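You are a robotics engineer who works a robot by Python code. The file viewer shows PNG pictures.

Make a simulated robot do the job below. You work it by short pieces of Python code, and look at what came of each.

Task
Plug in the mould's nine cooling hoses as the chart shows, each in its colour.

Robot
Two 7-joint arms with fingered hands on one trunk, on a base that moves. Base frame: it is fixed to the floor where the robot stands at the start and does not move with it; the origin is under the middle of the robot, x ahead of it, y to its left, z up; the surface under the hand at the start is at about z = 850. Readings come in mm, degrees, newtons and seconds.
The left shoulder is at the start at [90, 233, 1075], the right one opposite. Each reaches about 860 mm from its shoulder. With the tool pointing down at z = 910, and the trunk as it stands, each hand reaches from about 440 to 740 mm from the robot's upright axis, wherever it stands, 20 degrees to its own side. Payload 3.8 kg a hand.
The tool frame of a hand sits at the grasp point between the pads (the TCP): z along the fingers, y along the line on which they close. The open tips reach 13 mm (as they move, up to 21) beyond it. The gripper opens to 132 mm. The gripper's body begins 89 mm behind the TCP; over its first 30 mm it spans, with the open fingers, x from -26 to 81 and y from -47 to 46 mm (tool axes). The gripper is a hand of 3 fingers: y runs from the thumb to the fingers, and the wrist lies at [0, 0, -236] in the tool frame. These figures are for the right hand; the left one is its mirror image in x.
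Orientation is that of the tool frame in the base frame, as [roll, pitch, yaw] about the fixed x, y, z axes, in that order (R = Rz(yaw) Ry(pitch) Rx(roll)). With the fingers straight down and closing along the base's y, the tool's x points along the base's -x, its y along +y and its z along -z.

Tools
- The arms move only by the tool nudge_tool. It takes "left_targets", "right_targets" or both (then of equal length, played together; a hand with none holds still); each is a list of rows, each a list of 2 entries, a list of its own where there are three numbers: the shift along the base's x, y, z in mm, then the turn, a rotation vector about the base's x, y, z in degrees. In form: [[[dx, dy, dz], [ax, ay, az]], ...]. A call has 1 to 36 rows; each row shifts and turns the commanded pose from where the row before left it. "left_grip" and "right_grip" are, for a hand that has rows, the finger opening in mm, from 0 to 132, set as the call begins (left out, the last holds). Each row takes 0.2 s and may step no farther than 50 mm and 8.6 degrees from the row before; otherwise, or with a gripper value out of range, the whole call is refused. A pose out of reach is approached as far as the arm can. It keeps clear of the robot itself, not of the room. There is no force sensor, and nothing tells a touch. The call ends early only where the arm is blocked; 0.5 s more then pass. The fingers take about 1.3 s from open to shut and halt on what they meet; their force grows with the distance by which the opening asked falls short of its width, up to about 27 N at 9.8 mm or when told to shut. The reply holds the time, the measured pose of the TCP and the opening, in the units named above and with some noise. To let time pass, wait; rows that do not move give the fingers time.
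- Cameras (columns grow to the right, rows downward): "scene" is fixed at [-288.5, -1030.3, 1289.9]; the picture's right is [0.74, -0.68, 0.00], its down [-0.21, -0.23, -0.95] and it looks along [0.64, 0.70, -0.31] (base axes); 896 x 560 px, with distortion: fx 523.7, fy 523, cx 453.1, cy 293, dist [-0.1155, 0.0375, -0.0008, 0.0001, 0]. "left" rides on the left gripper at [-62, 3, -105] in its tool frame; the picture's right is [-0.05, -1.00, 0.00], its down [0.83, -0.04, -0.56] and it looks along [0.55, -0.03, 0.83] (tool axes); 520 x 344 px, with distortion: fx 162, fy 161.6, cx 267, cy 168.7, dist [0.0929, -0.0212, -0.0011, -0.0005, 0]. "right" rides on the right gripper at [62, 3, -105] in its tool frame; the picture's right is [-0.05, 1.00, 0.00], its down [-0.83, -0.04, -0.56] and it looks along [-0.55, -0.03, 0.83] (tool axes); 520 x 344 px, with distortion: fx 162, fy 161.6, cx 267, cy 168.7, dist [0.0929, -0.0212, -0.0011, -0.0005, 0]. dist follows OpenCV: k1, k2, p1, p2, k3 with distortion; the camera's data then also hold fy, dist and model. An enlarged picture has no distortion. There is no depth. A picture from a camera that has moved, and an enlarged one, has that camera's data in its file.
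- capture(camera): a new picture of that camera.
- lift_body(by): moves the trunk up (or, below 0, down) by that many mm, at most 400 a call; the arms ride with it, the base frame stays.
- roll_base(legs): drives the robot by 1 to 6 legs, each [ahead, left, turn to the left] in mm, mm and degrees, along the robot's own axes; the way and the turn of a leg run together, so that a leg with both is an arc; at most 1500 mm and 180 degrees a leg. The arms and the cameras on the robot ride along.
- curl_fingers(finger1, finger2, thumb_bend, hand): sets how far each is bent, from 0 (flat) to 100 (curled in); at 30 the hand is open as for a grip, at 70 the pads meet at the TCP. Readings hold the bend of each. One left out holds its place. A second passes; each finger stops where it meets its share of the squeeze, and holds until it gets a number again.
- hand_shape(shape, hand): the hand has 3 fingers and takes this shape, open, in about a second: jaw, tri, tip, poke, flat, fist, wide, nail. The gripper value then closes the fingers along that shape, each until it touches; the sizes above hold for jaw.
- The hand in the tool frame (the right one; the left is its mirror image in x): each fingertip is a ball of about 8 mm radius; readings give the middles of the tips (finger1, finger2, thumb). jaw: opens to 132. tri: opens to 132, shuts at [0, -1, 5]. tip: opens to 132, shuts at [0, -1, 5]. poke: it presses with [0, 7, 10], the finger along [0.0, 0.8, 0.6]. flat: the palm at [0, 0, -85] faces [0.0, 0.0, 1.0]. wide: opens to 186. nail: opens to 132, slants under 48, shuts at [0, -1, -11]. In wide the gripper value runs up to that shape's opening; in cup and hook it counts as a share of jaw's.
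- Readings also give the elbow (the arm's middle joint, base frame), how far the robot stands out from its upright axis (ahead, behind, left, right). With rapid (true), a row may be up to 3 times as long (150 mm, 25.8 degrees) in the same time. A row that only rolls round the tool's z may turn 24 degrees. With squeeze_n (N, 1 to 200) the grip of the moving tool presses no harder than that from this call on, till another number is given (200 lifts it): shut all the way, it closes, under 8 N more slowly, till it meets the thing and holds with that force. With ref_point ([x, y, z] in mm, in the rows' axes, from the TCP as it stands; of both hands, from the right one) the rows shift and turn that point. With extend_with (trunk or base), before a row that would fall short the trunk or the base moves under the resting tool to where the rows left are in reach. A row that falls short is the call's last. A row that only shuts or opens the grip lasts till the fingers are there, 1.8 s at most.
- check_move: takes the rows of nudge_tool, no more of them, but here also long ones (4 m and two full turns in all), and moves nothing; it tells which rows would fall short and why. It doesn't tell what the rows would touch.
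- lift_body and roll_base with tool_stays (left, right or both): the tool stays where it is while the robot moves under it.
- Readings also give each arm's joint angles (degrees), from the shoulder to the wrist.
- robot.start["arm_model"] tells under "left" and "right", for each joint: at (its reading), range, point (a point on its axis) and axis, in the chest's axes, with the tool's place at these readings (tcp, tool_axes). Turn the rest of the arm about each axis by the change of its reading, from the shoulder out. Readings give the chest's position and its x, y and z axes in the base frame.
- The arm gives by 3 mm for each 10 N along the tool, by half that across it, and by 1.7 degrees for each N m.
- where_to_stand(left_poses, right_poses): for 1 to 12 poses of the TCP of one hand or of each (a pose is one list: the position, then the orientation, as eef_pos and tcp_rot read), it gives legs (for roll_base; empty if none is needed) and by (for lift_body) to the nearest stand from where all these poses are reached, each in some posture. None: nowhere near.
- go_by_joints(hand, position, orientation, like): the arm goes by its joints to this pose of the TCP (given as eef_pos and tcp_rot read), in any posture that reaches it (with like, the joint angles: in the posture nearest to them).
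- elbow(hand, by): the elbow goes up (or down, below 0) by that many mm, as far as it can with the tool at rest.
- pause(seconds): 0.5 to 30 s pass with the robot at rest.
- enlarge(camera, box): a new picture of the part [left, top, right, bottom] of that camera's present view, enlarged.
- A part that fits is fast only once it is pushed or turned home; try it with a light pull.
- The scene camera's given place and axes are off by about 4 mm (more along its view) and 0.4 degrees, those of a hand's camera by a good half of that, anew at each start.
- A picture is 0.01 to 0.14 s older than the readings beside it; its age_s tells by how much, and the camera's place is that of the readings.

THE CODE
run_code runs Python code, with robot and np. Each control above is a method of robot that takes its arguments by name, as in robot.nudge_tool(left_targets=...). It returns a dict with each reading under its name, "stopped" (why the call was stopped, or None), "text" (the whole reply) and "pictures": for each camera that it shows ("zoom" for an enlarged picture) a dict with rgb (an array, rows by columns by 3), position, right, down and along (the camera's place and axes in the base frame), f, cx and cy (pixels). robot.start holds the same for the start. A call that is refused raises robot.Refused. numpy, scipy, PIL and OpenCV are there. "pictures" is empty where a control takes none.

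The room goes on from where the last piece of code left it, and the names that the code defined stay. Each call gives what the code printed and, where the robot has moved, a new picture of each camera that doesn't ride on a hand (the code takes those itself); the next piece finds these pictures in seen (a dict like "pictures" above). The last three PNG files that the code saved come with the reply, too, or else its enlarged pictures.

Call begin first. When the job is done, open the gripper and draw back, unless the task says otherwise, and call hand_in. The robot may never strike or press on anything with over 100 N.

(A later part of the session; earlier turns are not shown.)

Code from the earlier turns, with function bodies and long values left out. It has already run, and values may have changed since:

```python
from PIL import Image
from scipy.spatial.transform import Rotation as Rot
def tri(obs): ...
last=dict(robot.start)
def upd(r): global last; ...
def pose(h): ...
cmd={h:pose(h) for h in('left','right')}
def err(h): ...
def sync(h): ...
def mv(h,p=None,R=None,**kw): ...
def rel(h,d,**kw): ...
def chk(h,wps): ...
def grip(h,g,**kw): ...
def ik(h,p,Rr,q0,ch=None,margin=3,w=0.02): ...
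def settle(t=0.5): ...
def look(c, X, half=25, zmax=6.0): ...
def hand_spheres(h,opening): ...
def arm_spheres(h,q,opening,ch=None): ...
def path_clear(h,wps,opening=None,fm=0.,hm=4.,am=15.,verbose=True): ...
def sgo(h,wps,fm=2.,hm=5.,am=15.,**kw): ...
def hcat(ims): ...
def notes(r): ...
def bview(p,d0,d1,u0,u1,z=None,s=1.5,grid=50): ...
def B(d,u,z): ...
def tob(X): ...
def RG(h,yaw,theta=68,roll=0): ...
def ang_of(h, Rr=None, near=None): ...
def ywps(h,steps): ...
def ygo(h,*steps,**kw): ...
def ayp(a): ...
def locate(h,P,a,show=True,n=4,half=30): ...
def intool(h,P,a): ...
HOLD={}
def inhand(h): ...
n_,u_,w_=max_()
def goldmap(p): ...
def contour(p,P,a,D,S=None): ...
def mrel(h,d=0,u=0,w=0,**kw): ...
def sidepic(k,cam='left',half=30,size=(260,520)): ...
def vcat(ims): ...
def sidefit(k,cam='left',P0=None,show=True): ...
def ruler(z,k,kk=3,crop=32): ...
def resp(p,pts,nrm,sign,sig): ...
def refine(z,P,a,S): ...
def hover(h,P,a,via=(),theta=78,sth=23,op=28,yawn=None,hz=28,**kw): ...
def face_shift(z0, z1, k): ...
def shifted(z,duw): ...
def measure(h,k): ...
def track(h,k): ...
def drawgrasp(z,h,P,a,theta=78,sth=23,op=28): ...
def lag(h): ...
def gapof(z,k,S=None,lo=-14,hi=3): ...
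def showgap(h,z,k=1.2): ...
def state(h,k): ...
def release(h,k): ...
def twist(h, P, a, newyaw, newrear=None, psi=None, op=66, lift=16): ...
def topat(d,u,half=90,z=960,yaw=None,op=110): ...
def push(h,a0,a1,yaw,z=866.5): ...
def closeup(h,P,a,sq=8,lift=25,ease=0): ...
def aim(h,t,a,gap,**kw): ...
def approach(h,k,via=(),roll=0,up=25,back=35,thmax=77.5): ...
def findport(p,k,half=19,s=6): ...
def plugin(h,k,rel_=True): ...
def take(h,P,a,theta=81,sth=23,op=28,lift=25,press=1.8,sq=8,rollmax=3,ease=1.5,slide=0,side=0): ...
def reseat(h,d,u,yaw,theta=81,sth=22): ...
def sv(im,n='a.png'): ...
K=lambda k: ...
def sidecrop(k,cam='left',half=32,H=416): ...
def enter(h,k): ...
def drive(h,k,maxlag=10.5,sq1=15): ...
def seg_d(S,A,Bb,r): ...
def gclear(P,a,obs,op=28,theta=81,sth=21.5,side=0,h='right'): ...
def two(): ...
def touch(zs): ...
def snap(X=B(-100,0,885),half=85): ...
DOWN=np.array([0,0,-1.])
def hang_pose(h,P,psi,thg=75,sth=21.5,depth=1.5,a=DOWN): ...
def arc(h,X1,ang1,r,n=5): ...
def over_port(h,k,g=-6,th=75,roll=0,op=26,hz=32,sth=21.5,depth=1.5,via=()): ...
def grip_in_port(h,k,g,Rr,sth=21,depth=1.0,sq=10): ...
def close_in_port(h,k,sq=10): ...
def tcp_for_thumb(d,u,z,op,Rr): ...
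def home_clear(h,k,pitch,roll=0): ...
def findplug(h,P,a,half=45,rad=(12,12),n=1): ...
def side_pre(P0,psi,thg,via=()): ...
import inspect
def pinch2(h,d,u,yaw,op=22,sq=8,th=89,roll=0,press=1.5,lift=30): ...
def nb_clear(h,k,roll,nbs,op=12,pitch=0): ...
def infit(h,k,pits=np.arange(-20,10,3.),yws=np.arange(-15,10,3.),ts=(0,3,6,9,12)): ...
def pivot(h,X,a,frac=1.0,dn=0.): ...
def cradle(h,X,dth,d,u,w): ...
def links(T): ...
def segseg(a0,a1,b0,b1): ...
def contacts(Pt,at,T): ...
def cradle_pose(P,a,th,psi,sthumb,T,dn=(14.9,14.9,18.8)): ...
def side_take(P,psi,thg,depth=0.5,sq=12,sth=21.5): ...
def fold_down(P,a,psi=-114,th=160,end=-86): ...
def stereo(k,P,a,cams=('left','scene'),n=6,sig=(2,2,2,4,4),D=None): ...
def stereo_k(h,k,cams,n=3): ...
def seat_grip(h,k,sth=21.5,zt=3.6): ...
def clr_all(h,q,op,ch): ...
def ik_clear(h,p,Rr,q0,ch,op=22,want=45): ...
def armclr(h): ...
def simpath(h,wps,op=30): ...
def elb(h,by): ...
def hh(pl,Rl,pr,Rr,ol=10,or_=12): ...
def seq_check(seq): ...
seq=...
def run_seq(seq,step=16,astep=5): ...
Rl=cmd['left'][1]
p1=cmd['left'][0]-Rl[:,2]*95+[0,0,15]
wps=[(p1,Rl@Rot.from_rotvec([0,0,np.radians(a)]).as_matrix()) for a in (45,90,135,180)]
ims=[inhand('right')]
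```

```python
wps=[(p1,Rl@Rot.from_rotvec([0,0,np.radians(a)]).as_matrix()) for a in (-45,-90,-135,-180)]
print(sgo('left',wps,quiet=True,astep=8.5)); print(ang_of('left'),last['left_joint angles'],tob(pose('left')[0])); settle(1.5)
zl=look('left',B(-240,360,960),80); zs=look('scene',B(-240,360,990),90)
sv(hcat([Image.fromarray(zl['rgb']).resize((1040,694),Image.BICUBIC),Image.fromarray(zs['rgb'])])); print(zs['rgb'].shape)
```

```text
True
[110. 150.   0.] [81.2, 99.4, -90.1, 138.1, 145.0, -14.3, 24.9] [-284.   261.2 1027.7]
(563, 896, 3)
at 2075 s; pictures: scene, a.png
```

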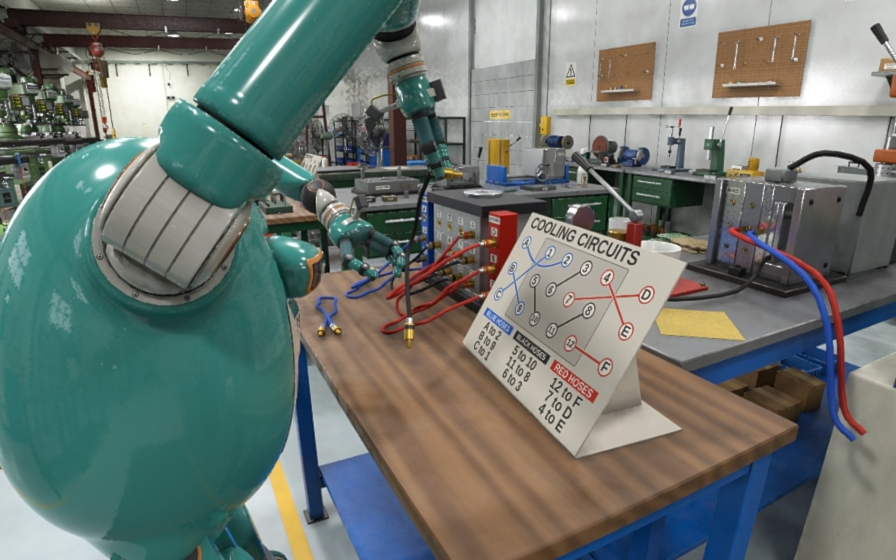

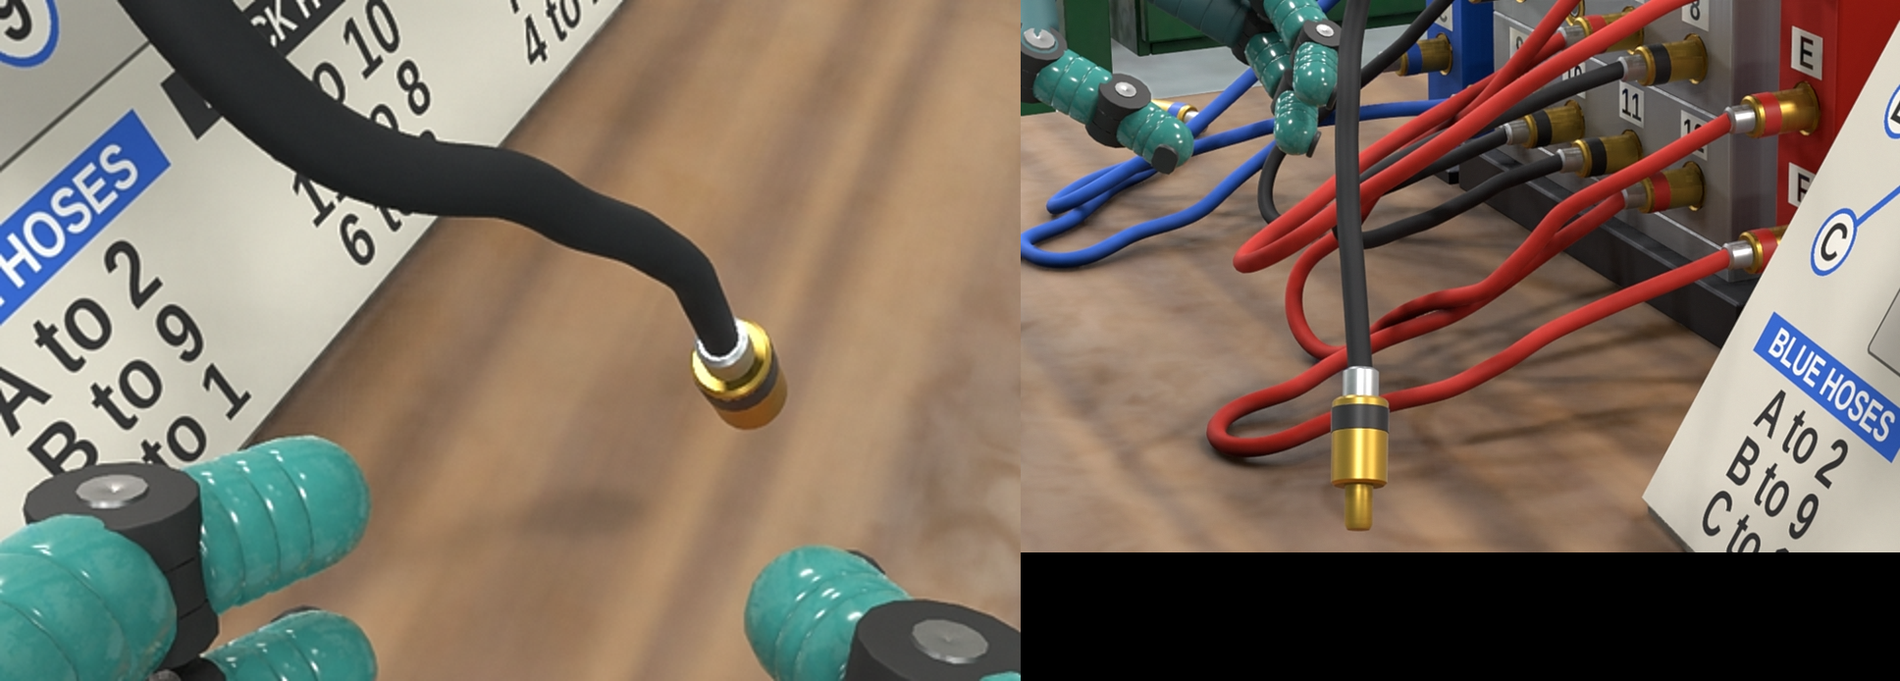

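```python
src=inspect.getsource(side_take).replace("def side_take(P,psi,thg,depth=0.5,sq=12,sth=21.5):","def side_take(P,psi,thg,depth=0.0,sq=12,sth=21.5,h='right'):").replace("h='right'; pg,Rg","pg,Rg").replace("rel(h,dp*(1 if i==0 else 0.7)","rel(h,dp*(0.8 if i==0 else 0.55)").replace("range(7)","range(9)").replace("i==6","i==8")
exec(src)
def side_pre(P0,psi,thg,via=(),h='right'):
    pg,Rg=hang_pose(h,P0,psi,thg=thg)
    if not ygo(h,*via,(pg-Rg[:,2]*75,(psi,thg+90)),grip=34,squeeze_n=200): return None
    settle(); return findplug(h,P0,DOWN)
k=1936/1900; X,res=tri([(zl,np.array([722*k/2,348*k/2])),(zs,np.array([1360*k-1040,368*k]))]); print(tob(X),res)
P0=X-[0,0,37]
for psi in (105,114,125):
    pg,Rg=hang_pose('left',P0,psi,thg=70); w=ywps('left',[(pg-Rg[:,2]*75,(psi,160)),(pg,None)]); print(psi,chk('left',w).split('\n')[0][:160],path_clear('left',w,34,2,5,15))
```

```text
[-283.   368.7  967.8] [2.5 2.5]
105 every row is in reach True
114 every row is in reach True
125 left hand would fall short: row 1, 2 (row 1: joint 4 at its end (1 is at the shoulder); short by 53.0 mm and 12.0 degrees; another posture of the arm reaches th True
at 2075 s; pictures: scene
```

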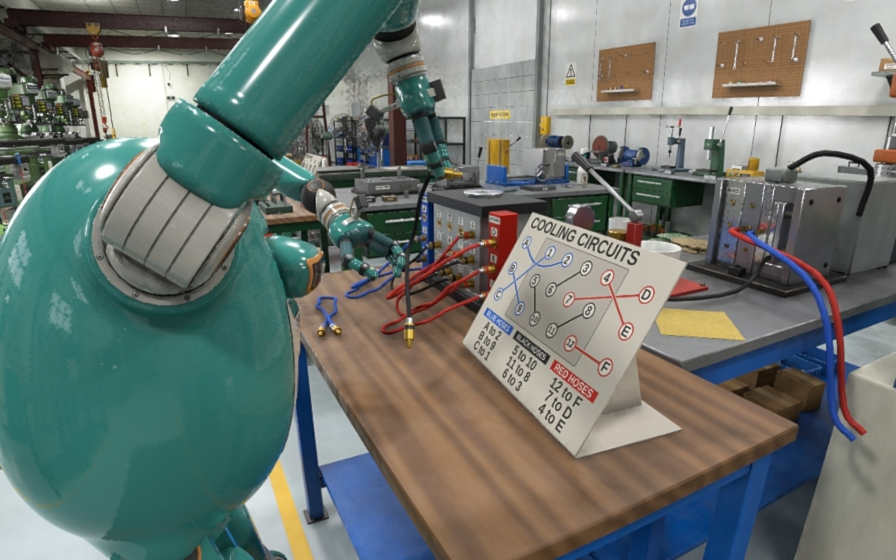

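```python
r=side_pre(P0,108,70,h='left')
if r:
    P,a,im0,sc=r; print(tob(P),sc)
    if sc>0.18 and a[2]<-0.97:
        im=side_take(P,108,70,depth=0.0,sq=12,h='left'); sv(hcat([im0,im]))
    else: sv(im0)
```

```text
left [ 214.7 -288.7  978.6] [179.7  70.1  92.8] e [-0.6  0.5 -0.3] [-0.1 -0.1  0. ] open 27.6 q [43.8, 87.9, -64.0, 137.2, 162.1, -7.7, -7.1]
plug [-291.8  390.1  933.7] [-0.4 -0.4 -0.8] [0.259, 0.259, 0.122, 0.109]
[-292.5  386.8  936.5] 0.25860678839070333
at 2077 s; pictures: scene, a.png
```

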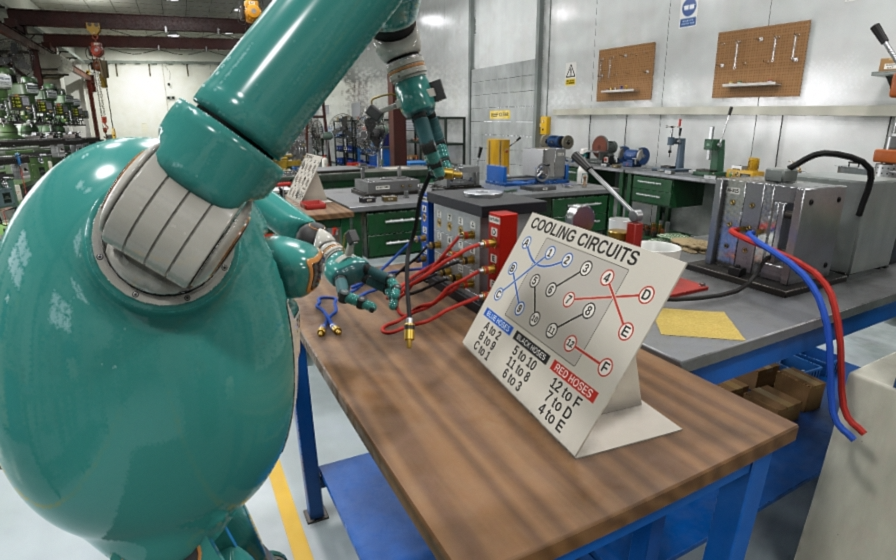

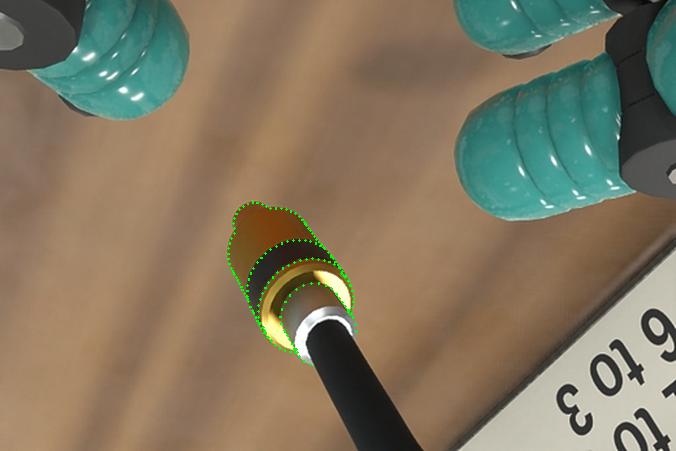

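```python
Pb,ab,im,zs_=stereo('3',P,a,cams=('left','scene'),n=4); print(tob(Pb),ayp(ab))
def roll_pose(h,P,a,roll,thg=70,sth=21.5,depth=0.):
    yaw,pit=ayp(a); R0=RG(h,yaw,thg-pit,0); Rr=Rot.from_rotvec(a*np.radians(roll)).as_matrix()@R0
    return P-a*sth-Rr@[0,0,4.2-depth],Rr
SR=arm_spheres('right',np.array(last['right_joint angles']),12)
for roll in range(-150,151,30):
    pg,Rg=roll_pose('left',Pb,ab,roll); best=None
    for q0 in ([90,45,-80,100,90,-80,-120],[90,45,-80,100,90,-80,120],[60,85,-70,130,140,-20,0],[60,85,-70,130,100,-40,-100]):
        q,e=ik('left',pg,Rg,q0,margin=3,w=0.01)
        if e<2:
            S=arm_spheres('left',q,30); dd=(np.linalg.norm(S[:,None,:3]-SR[None,:,:3],axis=2)-S[:,3][:,None]-SR[:,3][None]).min(); c=clr_all('left',q,30,None)
            if best is None or min(dd,c[0])>best[0]: best=(round(min(dd,c[0])),round(dd),round(c[0]),c[1],q.round(0).astype(int).tolist())
    print(roll,'wrist',tob(pg-236*Rg[:,2]).round(0),ang_of('left',Rg,near=0).round(0),best)
```

```text
tip [-293.5  366.  -108.7] [-109.9  -56.1] [0.187, 0.171] [0.36, 0.35, 0.33, 0.33]
[-290.8  388.6  936.8] (np.float64(-109.90773809659792), np.float64(-56.065594603506156))
-150 wrist [-110.  220.  914.] [ 44. 190. -16.] (7, 192, 7, 'chart', [60, 29, -65, 56, 161, -104, -34])
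-120 wrist [-55. 313. 960.] [ 15. 179. -29.] None
-90 wrist [ -59.  411. 1023.] [-20. 160. -34.] None
-60 wrist [-119.  489. 1086.] [-55. 141. -29.] None
-30 wrist [-220.  525. 1132.] [-84. 130. -16.] (-7, -7, 113, 'chart', [106, 11, -94, 73, 113, -112, -100])
0 wrist [-335.  510. 1149.] [-110.  126.    0.] (16, 16, 136, 'chart', [108, 16, -91, 101, 93, -106, -96])
30 wrist [-432.  448. 1132.] [-136.  130.   16.] (37, 37, 148, 'chart', [107, 19, -93, 125, 67, -107, -92])
60 wrist [-487.  356. 1086.] [-165.  141.   29.] (126, 165, 126, 'table', [-13, -20, -49, 141, 136, 77, -51])
90 wrist [-483.  257. 1023.] [160. 160.  34.] None
120 wrist [-423.  180.  960.] [125. 179.  29.] (58, 205, 58, 'table', [15, 54, -48, 133, -34, -10, -169])
150 wrist [-322.  143.  914.] [ 96. 190.  16.] (23, 211, 23, 'table', [21, 50, -44, 110, 161, -36, -9])
at 2077 s; pictures: 3631_zoom.png, 3633_zoom.png
```

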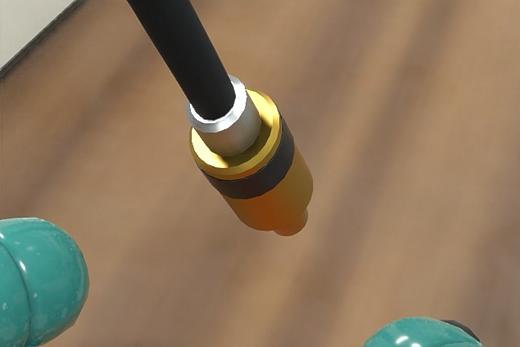

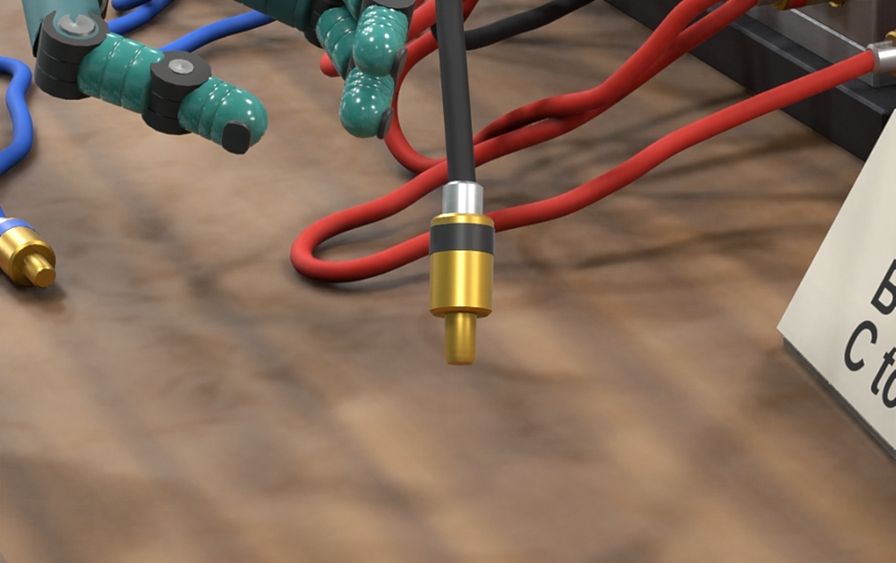

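```python
print(ygo('right',(B(-200,375,1255),(-30,70)),quiet=True,step=8,astep=3)); settle(2.0)
P1=Pb+25*n_+5*u_+[0,0,40]
P,a,im,z=locate('left',P1,ab,n=6,half=40); sv(im)
for roll in (130,140,150):
    pg,Rg=roll_pose('left',P,a,roll); w=[(pg-Rg[:,2]*60,Rg),(pg,Rg)]; print(roll,ang_of('left',Rg,near=100).round(0),chk('left',w).split('\n')[0][:160],path_clear('left',w,34,2,15,25))
```

```text
True
plug [-265.8  395.7  971.5] [-121.2  -58.1] scores [0.279, 0.278, 0.278, 0.278, 0.278, 0.094]
130 [104. 182.  24.] every row is in reach True
140 [ 94. 186.  20.] every row is in reach True
150 [ 85. 188.  15.] every row is in reach True
at 2081 s; pictures: scene, a.png
```

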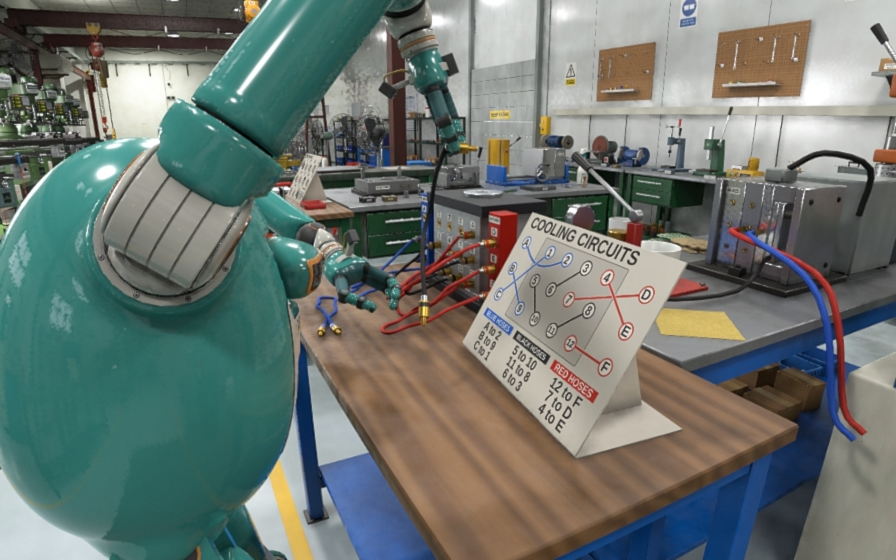

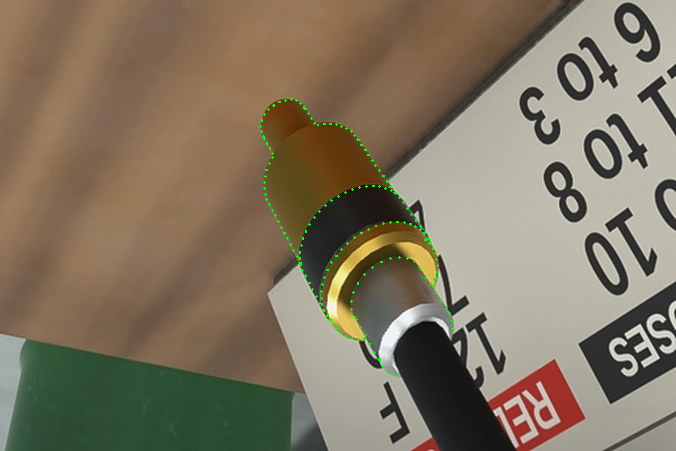

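```python
def air_take(h,P,a,Rg,thg=71,sth=21.5,depth=0.,sq=12,back=55):
    sg=-1 if h=='right' else 1; at=np.array([sg*np.sin(np.radians(thg)),0,np.cos(np.radians(thg))])
    def fit(P,a,Rg):
        v=np.cross(Rg@at,a); Rg=Rot.from_rotvec(v).as_matrix()@Rg; return P-a*sth-Rg@[0,0,4.2-depth],Rg
    pg,Rg=fit(P,a,Rg)
    if not sgo(h,[(pg-Rg[:,2]*back,Rg),(pg-Rg[:,2]*28,Rg)],step=14,astep=5,grip=30,squeeze_n=200,quiet=True): return None
    settle(); P,a,im,z=locate(h,P,a,n=3); P=P-0.02*(P-z['position']); pg,Rg=fit(P,a,Rg); e=np.clip(err(h)[0],-4,4)
    mv(h,pg-e-Rg[:,2]*7,Rg,step=6,quiet=True); settle()
    for i in range(9):
        P,a,im,z=locate(h,P,a,n=2); Pu=P; P=P-0.02*(P-z['position'])
        dp=P-a*sth-Rg@[0,0,4.2-depth]-pose(h)[0]; o=dp@Rg; print(' off',o.round(1))
        if abs(o[0])<1.4 and abs(o[1])<2 and abs(o[2])<0.9: break
        if np.linalg.norm(dp)>14 or i==8: print('NOT CLOSING'); return im
        rel(h,dp*(0.85 if i==0 else 0.55),step=4,quiet=True); settle()
    HOLD[h]=intool(h,Pu,a); grip(h,0,squeeze_n=sq); settle(0.7); print(last[h+'_opening'],last[h+'_fingertips'],last[h+'_joint angles'])
    return hcat([im,inhand(h)])
pg,Rg=roll_pose('left',P,a,138)
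im=air_take('left',P,a,Rg); sv(im)
```

```text
plug [-267.1  394.7  974.3] [-119.7  -58.4] scores [0.269, 0.269, 0.037]
plug [-265.3  393.2  973.2] [-119.3  -58.4] scores [0.262, 0.262]
 off [0.2 3.6 7.7]
plug [-266.3  394.8  973.7] [-119.6  -58.4] scores [0.256, 0.256]
 off [-0.5  0.3  0.7]
in hand P [21.4  0.3 14.4] theta 70.7 side 0.1 s [34.4 11.8 23.9] rad [23.3 23.6 24.1] lat [-6.  13.7  7.3]
left open 10.9 [[-12.6, 14.1, 5.0], [12.6, 15.2, 6.0], [0.1, -12.6, 4.2]]
10.9 [[-12.6, 14.1, 5.0], [12.6, 15.2, 6.0], [0.1, -12.6, 4.2]] [23.7, 48.3, -35.1, 113.7, 141.8, -34.1, 19.5]
plug [-266.6  395.9  973.9] [-122.6  -54.7] scores [0.248, 0.248, 0.089]
in hand P [21.4 -0.2 15.4] theta 69.1 side -3.8 s [36.3 12.6 23. ] rad [12.2 15.7 14.2] lat [-11.5  21.1  11.6]
at 2089 s; pictures: scene, a.png
```

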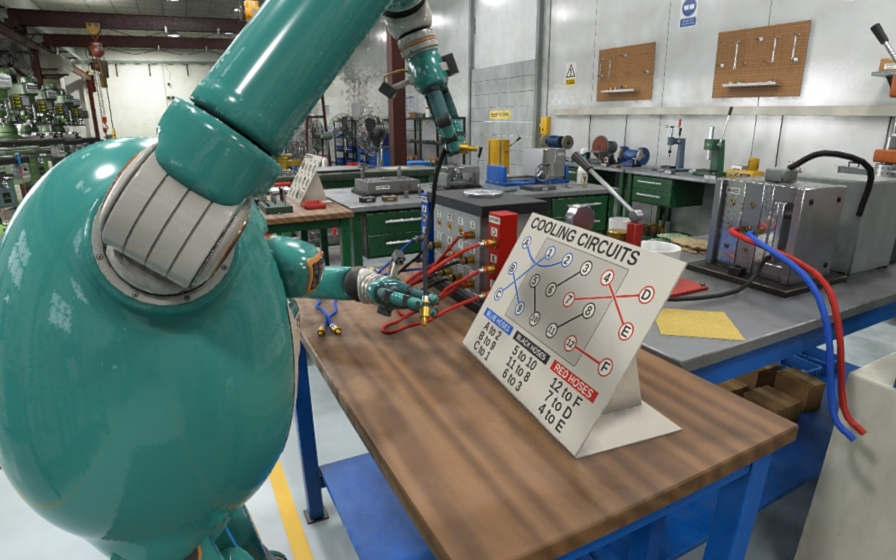

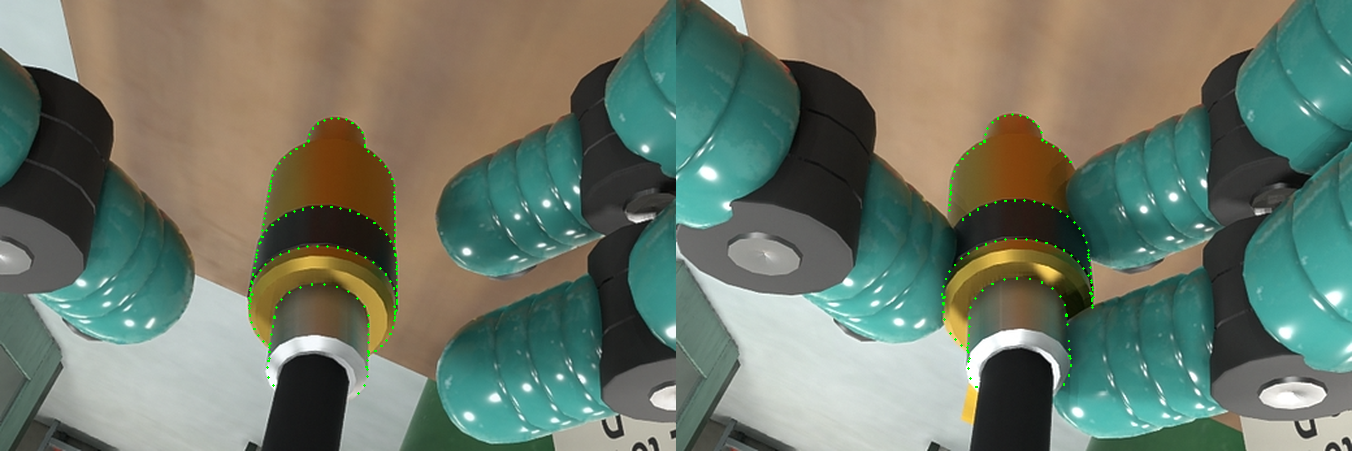

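```python
def both(L,Rt,step=16,astep=5,test=False,fm=3,hm=6,am=14,hmin=12):
    st={}
    for h,(p,an) in (('left',L),('right',Rt)):
        a0=ang_of(h); p0=cmd[h][0]; st[h]=(p0,a0,p0 if p is None else np.asarray(p,float),a0 if an is None else np.array(list(an)+[0]*(3-len(an)),float))
    n=int(max(1,max(max(np.ceil(np.linalg.norm(s[2]-s[0])/step),np.ceil(np.linalg.norm(s[3]-s[1])/astep)) for s in st.values())))
    W={h:[(s[0]+(s[2]-s[0])*t,RG(h,*(s[1]+(s[3]-s[1])*t))) for t in np.arange(1,n+1)/n] for h,s in st.items()}
    m=min(hh(*W['left'][i],*W['right'][i],last['left_opening'],last['right_opening']) for i in range(n))
    rows={}
    for h in W:
        p0,R0=cmd[h]; rows[h]=[]
        for p1,R1 in W[h]: rows[h].append([(p1-p0).tolist(),Rot.from_matrix(R1@R0.T).as_rotvec(degrees=True).tolist()]); p0,R0=p1,R1
    t=robot.check_move(left_targets=rows['left'],right_targets=rows['right'])['text'].split('\n')[0]
    good=t.startswith('every') and m>hmin and all(path_clear(h,W[h][2::3]+W[h][-1:],None,fm,hm,am) for h in W)
    print('hands',round(m),t[:200] if not t.startswith('every') else '',good)
    if not good or test: return good
    r=upd(robot.nudge_tool(left_targets=rows['left'],right_targets=rows['right'])); notes(r); okk=not r.get('stopped')
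    for h in W:
        cmd[h]=W[h][-1]; e,ea=err(h)
        if np.linalg.norm(e)>15 or np.linalg.norm(ea)>6: print('!! off',h,e,ea); sync(h); okk=False
    return okk and min(last['left_opening'],last['right_opening'])>5
print(ang_of('left'),tob(cmd['left'][0]))
ims=[]
for i,(L,Rt) in enumerate((((B(-250,350,1015),(90,150,12)),(B(-200,430,1205),(-35,72))),((B(-240,320,1045),(60,115,5)),(B(-210,480,1145),(-30,72))),((B(-230,305,1070),(25,85,0)),(B(-220,480,1095),(-15,72))),((B(-230,300,1080),(5,72,0)),(B(-230,465,1075),(0,72))))):
    if not both(L,Rt): break
    if i in (1,3): snap(B(-250,390,1080),150)
settle(); ims+=[inhand('left'),inhand('right')]; sv(vcat([hcat(ims[:-2]),hcat(ims[-2:])]) if len(ims)>2 else hcat(ims)); print(last['left_opening'],last['right_opening'])
```

```text
[ 96.6 186.   20. ] [-259.3  377.9  993.9]
hands 114  True
hands 63  True
hands 59  True
hands 53  True
plug [-212.9  298.4 1055.2] [  5.7 -42.8] scores [0.072, 0.068, 0.061]
in hand P [10.   1.5 27.6] theta 29.2 side -0.3 s [29.9 19.4 26.9] rad [14.6 16.1 11.3] lat [-35.9  56.1  19. ]
plug [-207.7  469.9 1061.4] [-18.5 -28.5] scores [0.234, 0.233, 0.233]
in hand P [-18.   -3.6  19.7] theta 44.7 side -16.0 s [34.  19.9 21.3] rad [12.2 15.6 14.9] lat [-69.3  20.6  -6.9]
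8.1 11.8
at 2098 s; pictures: scene, a.png
```

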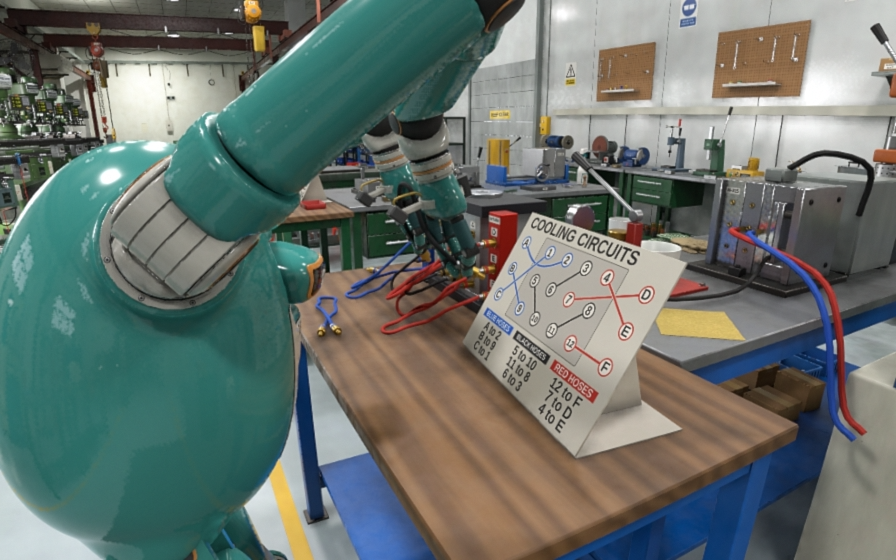

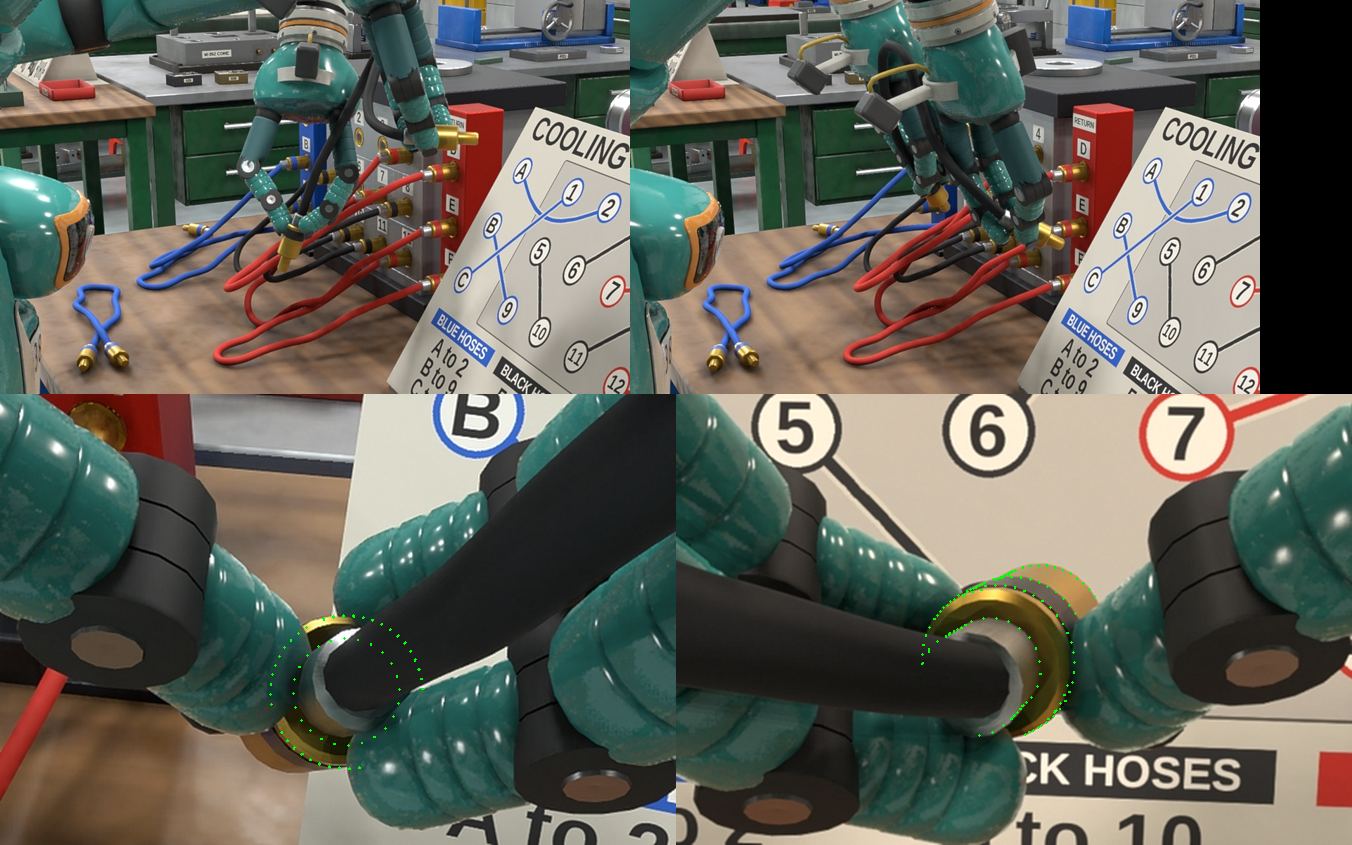

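```python
ims=[]
for L,Rt in (((B(-225,315,980),(5,58)),(B(-225,485,990),(0,58))),((B(-222,325,900),(5,47)),(B(-222,500,930),(0,50))),((B(-222,325,880),(5,45)),(B(-222,500,925),(0,50)))):
    okk=both(L,Rt,step=12,astep=3); print(last['left_opening'],last['right_opening'])
    if not okk: break
snap(B(-270,410,930),130); ims+=[Image.fromarray(look(h,pose(h)[0],50)['rgb']).rotate(180) for h in ('left','right')]; sv(hcat(ims))
```

```text
hands 54  True
8.1 11.7
hands 59  True
8.2 11.7
hands 69  True
8.2 11.7
at 2104 s; pictures: scene, a.png
```

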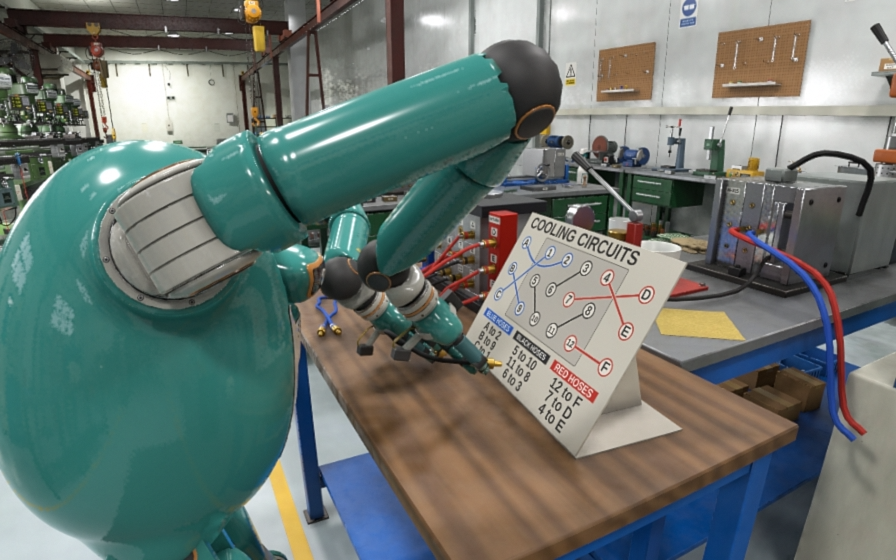

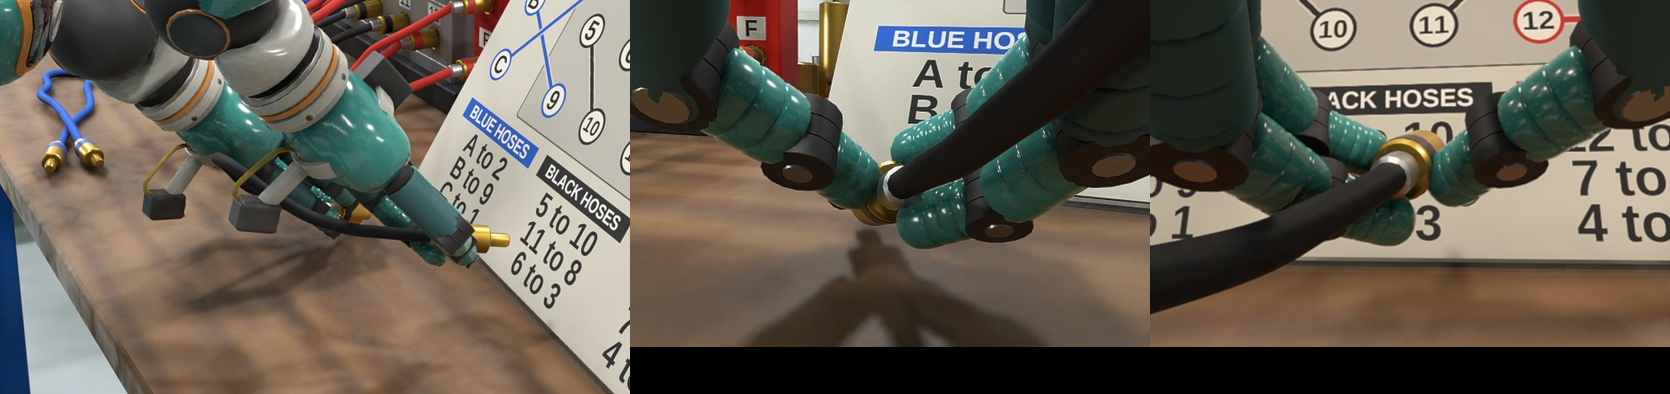

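```python
for g in (18,36): grip('left',g,squeeze_n=200)
settle(); ims=[]; snap(B(-270,410,900),130)
print(ygo('left',(B(-225,310,930),(5,62)),(B(-225,290,1000),(0,90)),quiet=True,step=12,astep=4)); grip('left',80); settle()
snap(B(-270,410,900),130); ims.append(inhand('right')); sv(hcat(ims),'b.png')
pA=look('left',B(-260,380,870),130); bview(pA,-420,-140,240,540,z=859,s=2.6,grid=20).save('a.png')
```

```text
left open 19.3 [[-12.1, 17.6, 4.6], [11.6, 17.7, 4.8], [-0.3, -18.6, 4.5]]
left open 35.9 [[-12.3, 25.3, 4.3], [11.8, 26.1, 5.4], [0.1, -27.2, 4.3]]
True
left open 79.5 [[-11.8, 47.4, 6.3], [11.7, 47.1, 5.6], [-0.2, -49.1, 3.8]]
plug [-192.7  500.5  916.9] [ -4.7 -15.6] scores [0.281, 0.28, 0.265]
in hand P [-18.4   0.   23.8] theta 34.8 side -4.9 s [33.6 20.6 27.6] rad [14.7 15.3 14. ] lat [-74.1  21.6 -12.1]
at 2111 s; pictures: scene, b.png, a.png
```

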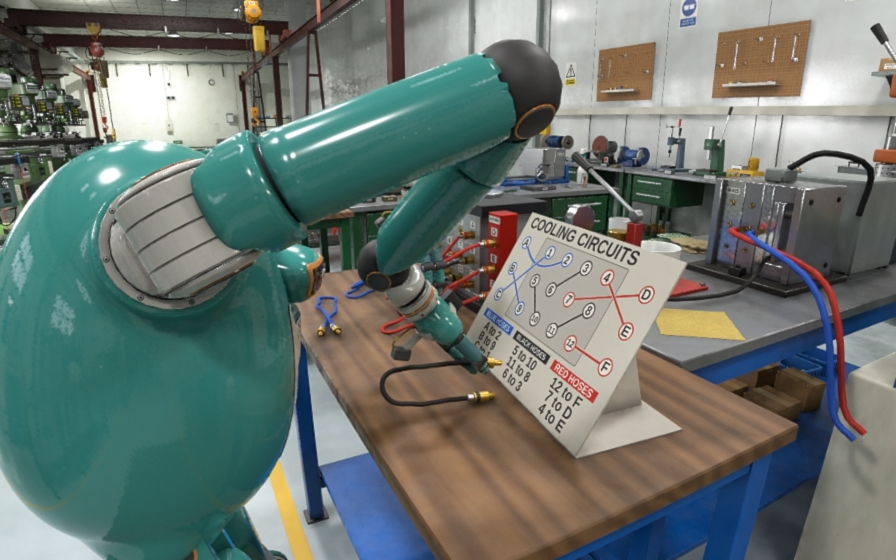

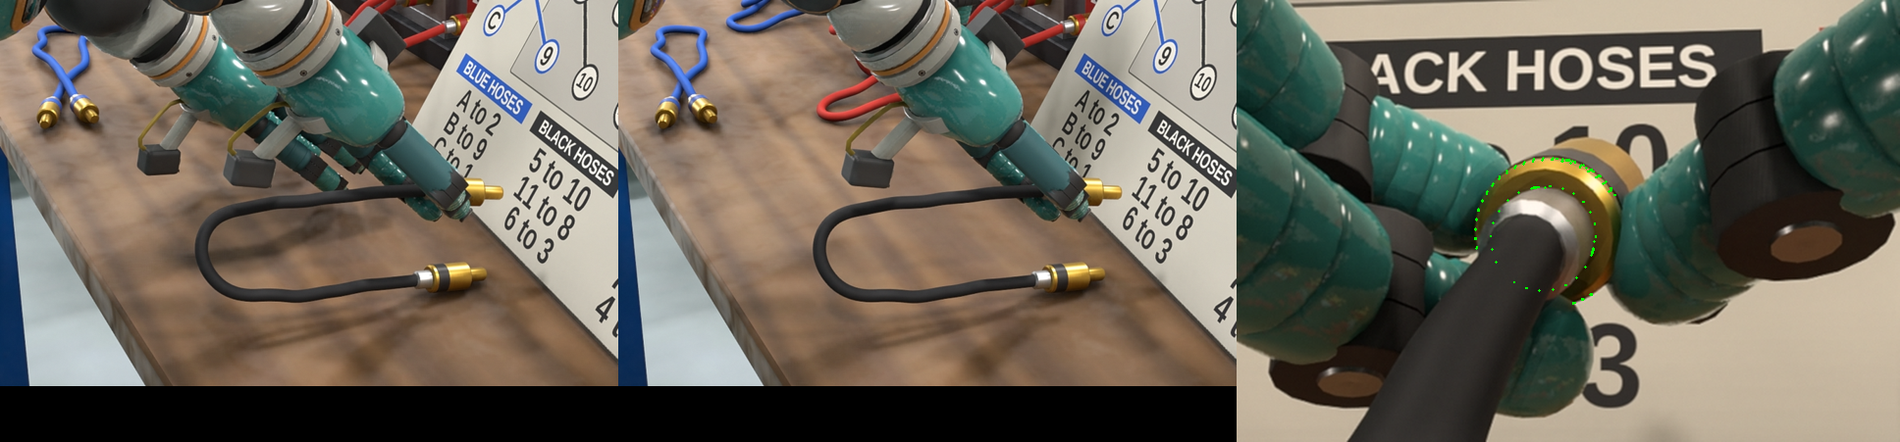

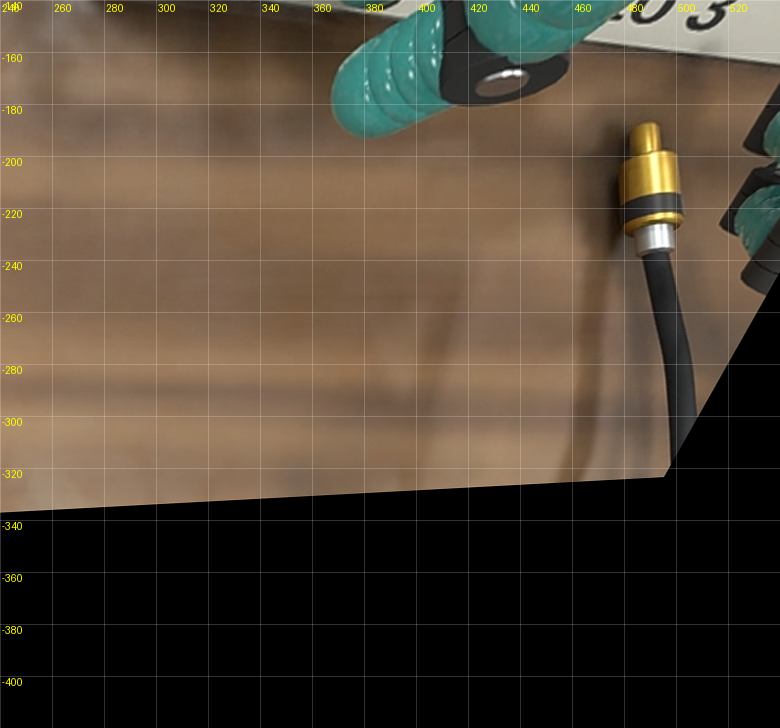

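```python
print(ygo('right',(B(-235,535,905),(0,48)),(B(-238,552,881),(0,45)),quiet=True,step=6,astep=3,fm=1))
for g in (18,34): grip('right',g,squeeze_n=200)
settle(); print(ygo('right',(B(-240,560,930),(0,62)),(B(-260,560,1010),(0,90)),quiet=True,step=12,astep=4))
pA=topat(-290,510,120,z=1000,yaw=0)
```

```text
True
right open 15.2 [[12.2, 7.6, 2.9], [-11.5, 17.3, 5.1], [0.8, -14.8, 3.2]]
right open 39.0 [[12.0, 34.7, 5.5], [-12.2, 24.6, 5.7], [0.5, -26.0, 4.0]]
True
right open 110.5 [[12.2, 62.8, 4.5], [-12.3, 63.0, 4.3], [0.1, -64.8, 3.9]]
at 2123 s; pictures: scene, a.png
```

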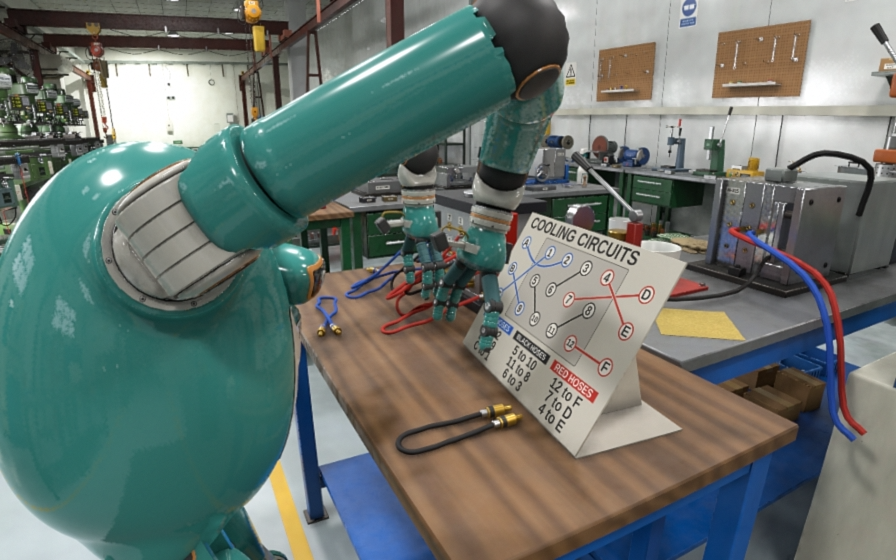

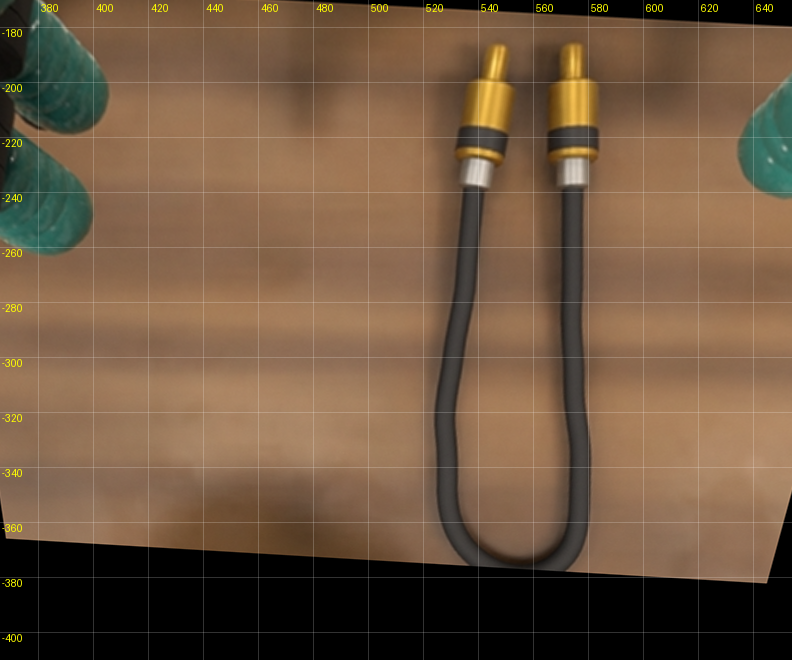

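```python
print(ygo('right',(B(-290,740,1080),(-60,105)),(B(-270,760,1030),(-105,130)),grip=34,quiet=True))
print(ygo('left',(B(-265,520,990),(-6,89)),grip=17,quiet=True))
im=pinch2('left',-259,537,-6,op=17,sq=10,th=89,press=1.0,lift=22); sv(im); print(last['left_joint angles'])
```

```text
True
True
standing [-0.1  1.3  0.5]
at [-0.3 -0.2 -1.1] err [-0.3 -0.2 -0.1] [858.  859.6 860.4]
left open 5.1 [[-11.6, 10.6, 4.8], [11.6, 11.1, 6.3], [0.5, -12.1, 4.0]]
[[-11.3, 6.8, 6.3], [12.6, 6.1, 7.1], [0.0, -14.4, 5.1]] [858.  857.7 859.4] [-1.  -1.3  0.2]
[[-11.3, 6.8, 6.3], [12.6, 6.1, 7.1], [0.0, -14.4, 5.1]]
[96.1, 9.9, -79.7, 82.4, 84.1, -83.3, -4.6]
at 2136 s; pictures: scene, a.png
```

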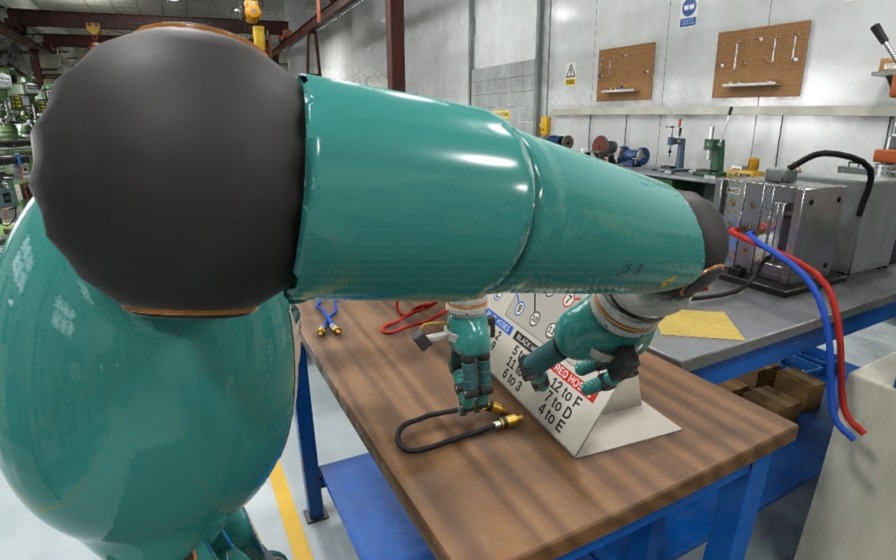

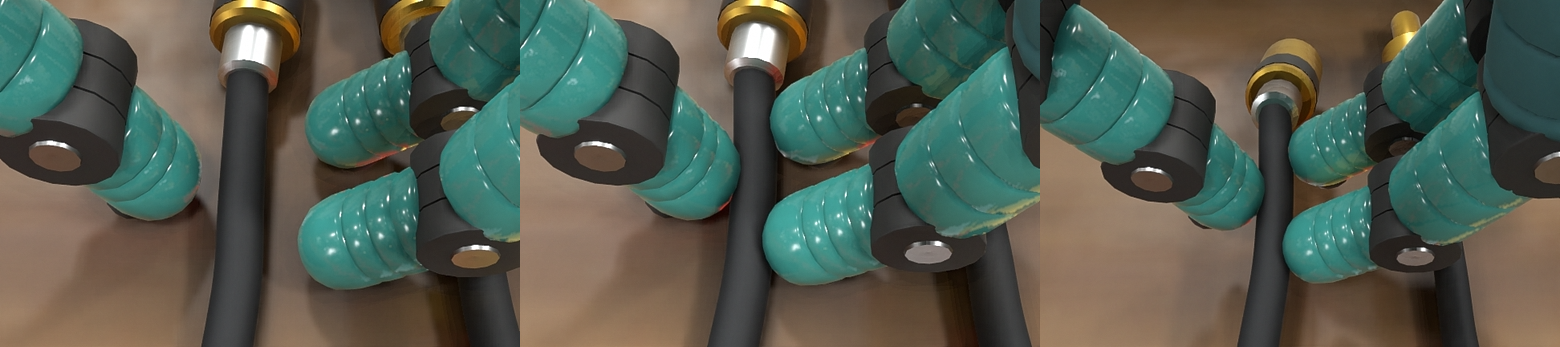

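```python
ims=[]
print(ygo('left',(B(-268,540,980),(-6,84)),(B(-265,530,1080),(-4,80,3)),(B(-235,505,1150),(0,78,5)),(B(-175,490,1160),(0,78,5)),quiet=True,step=10,astep=3)); print(last['left_fingertips'],last['left_joint angles']); settle(1.5)
print(ygo('right',(B(-270,720,1010),(-108,135)),grip=34,quiet=True))
pl=look('left',pose('left')[0]-[0,0,100],120); zs=look('scene',pose('left')[0]-[0,0,130],190)
sv(hcat([Image.fromarray(pl['rgb']).resize((1040,694),Image.BICUBIC),Image.fromarray(zs['rgb'])]))
```

```text
True
[[-11.3, 6.8, 6.3], [12.6, 6.1, 7.1], [0.0, -14.4, 5.1]] [122.5, 20.2, -70.3, 69.7, 97.6, -102.1, -15.1]
True
at 2151 s; pictures: scene, a.png
```

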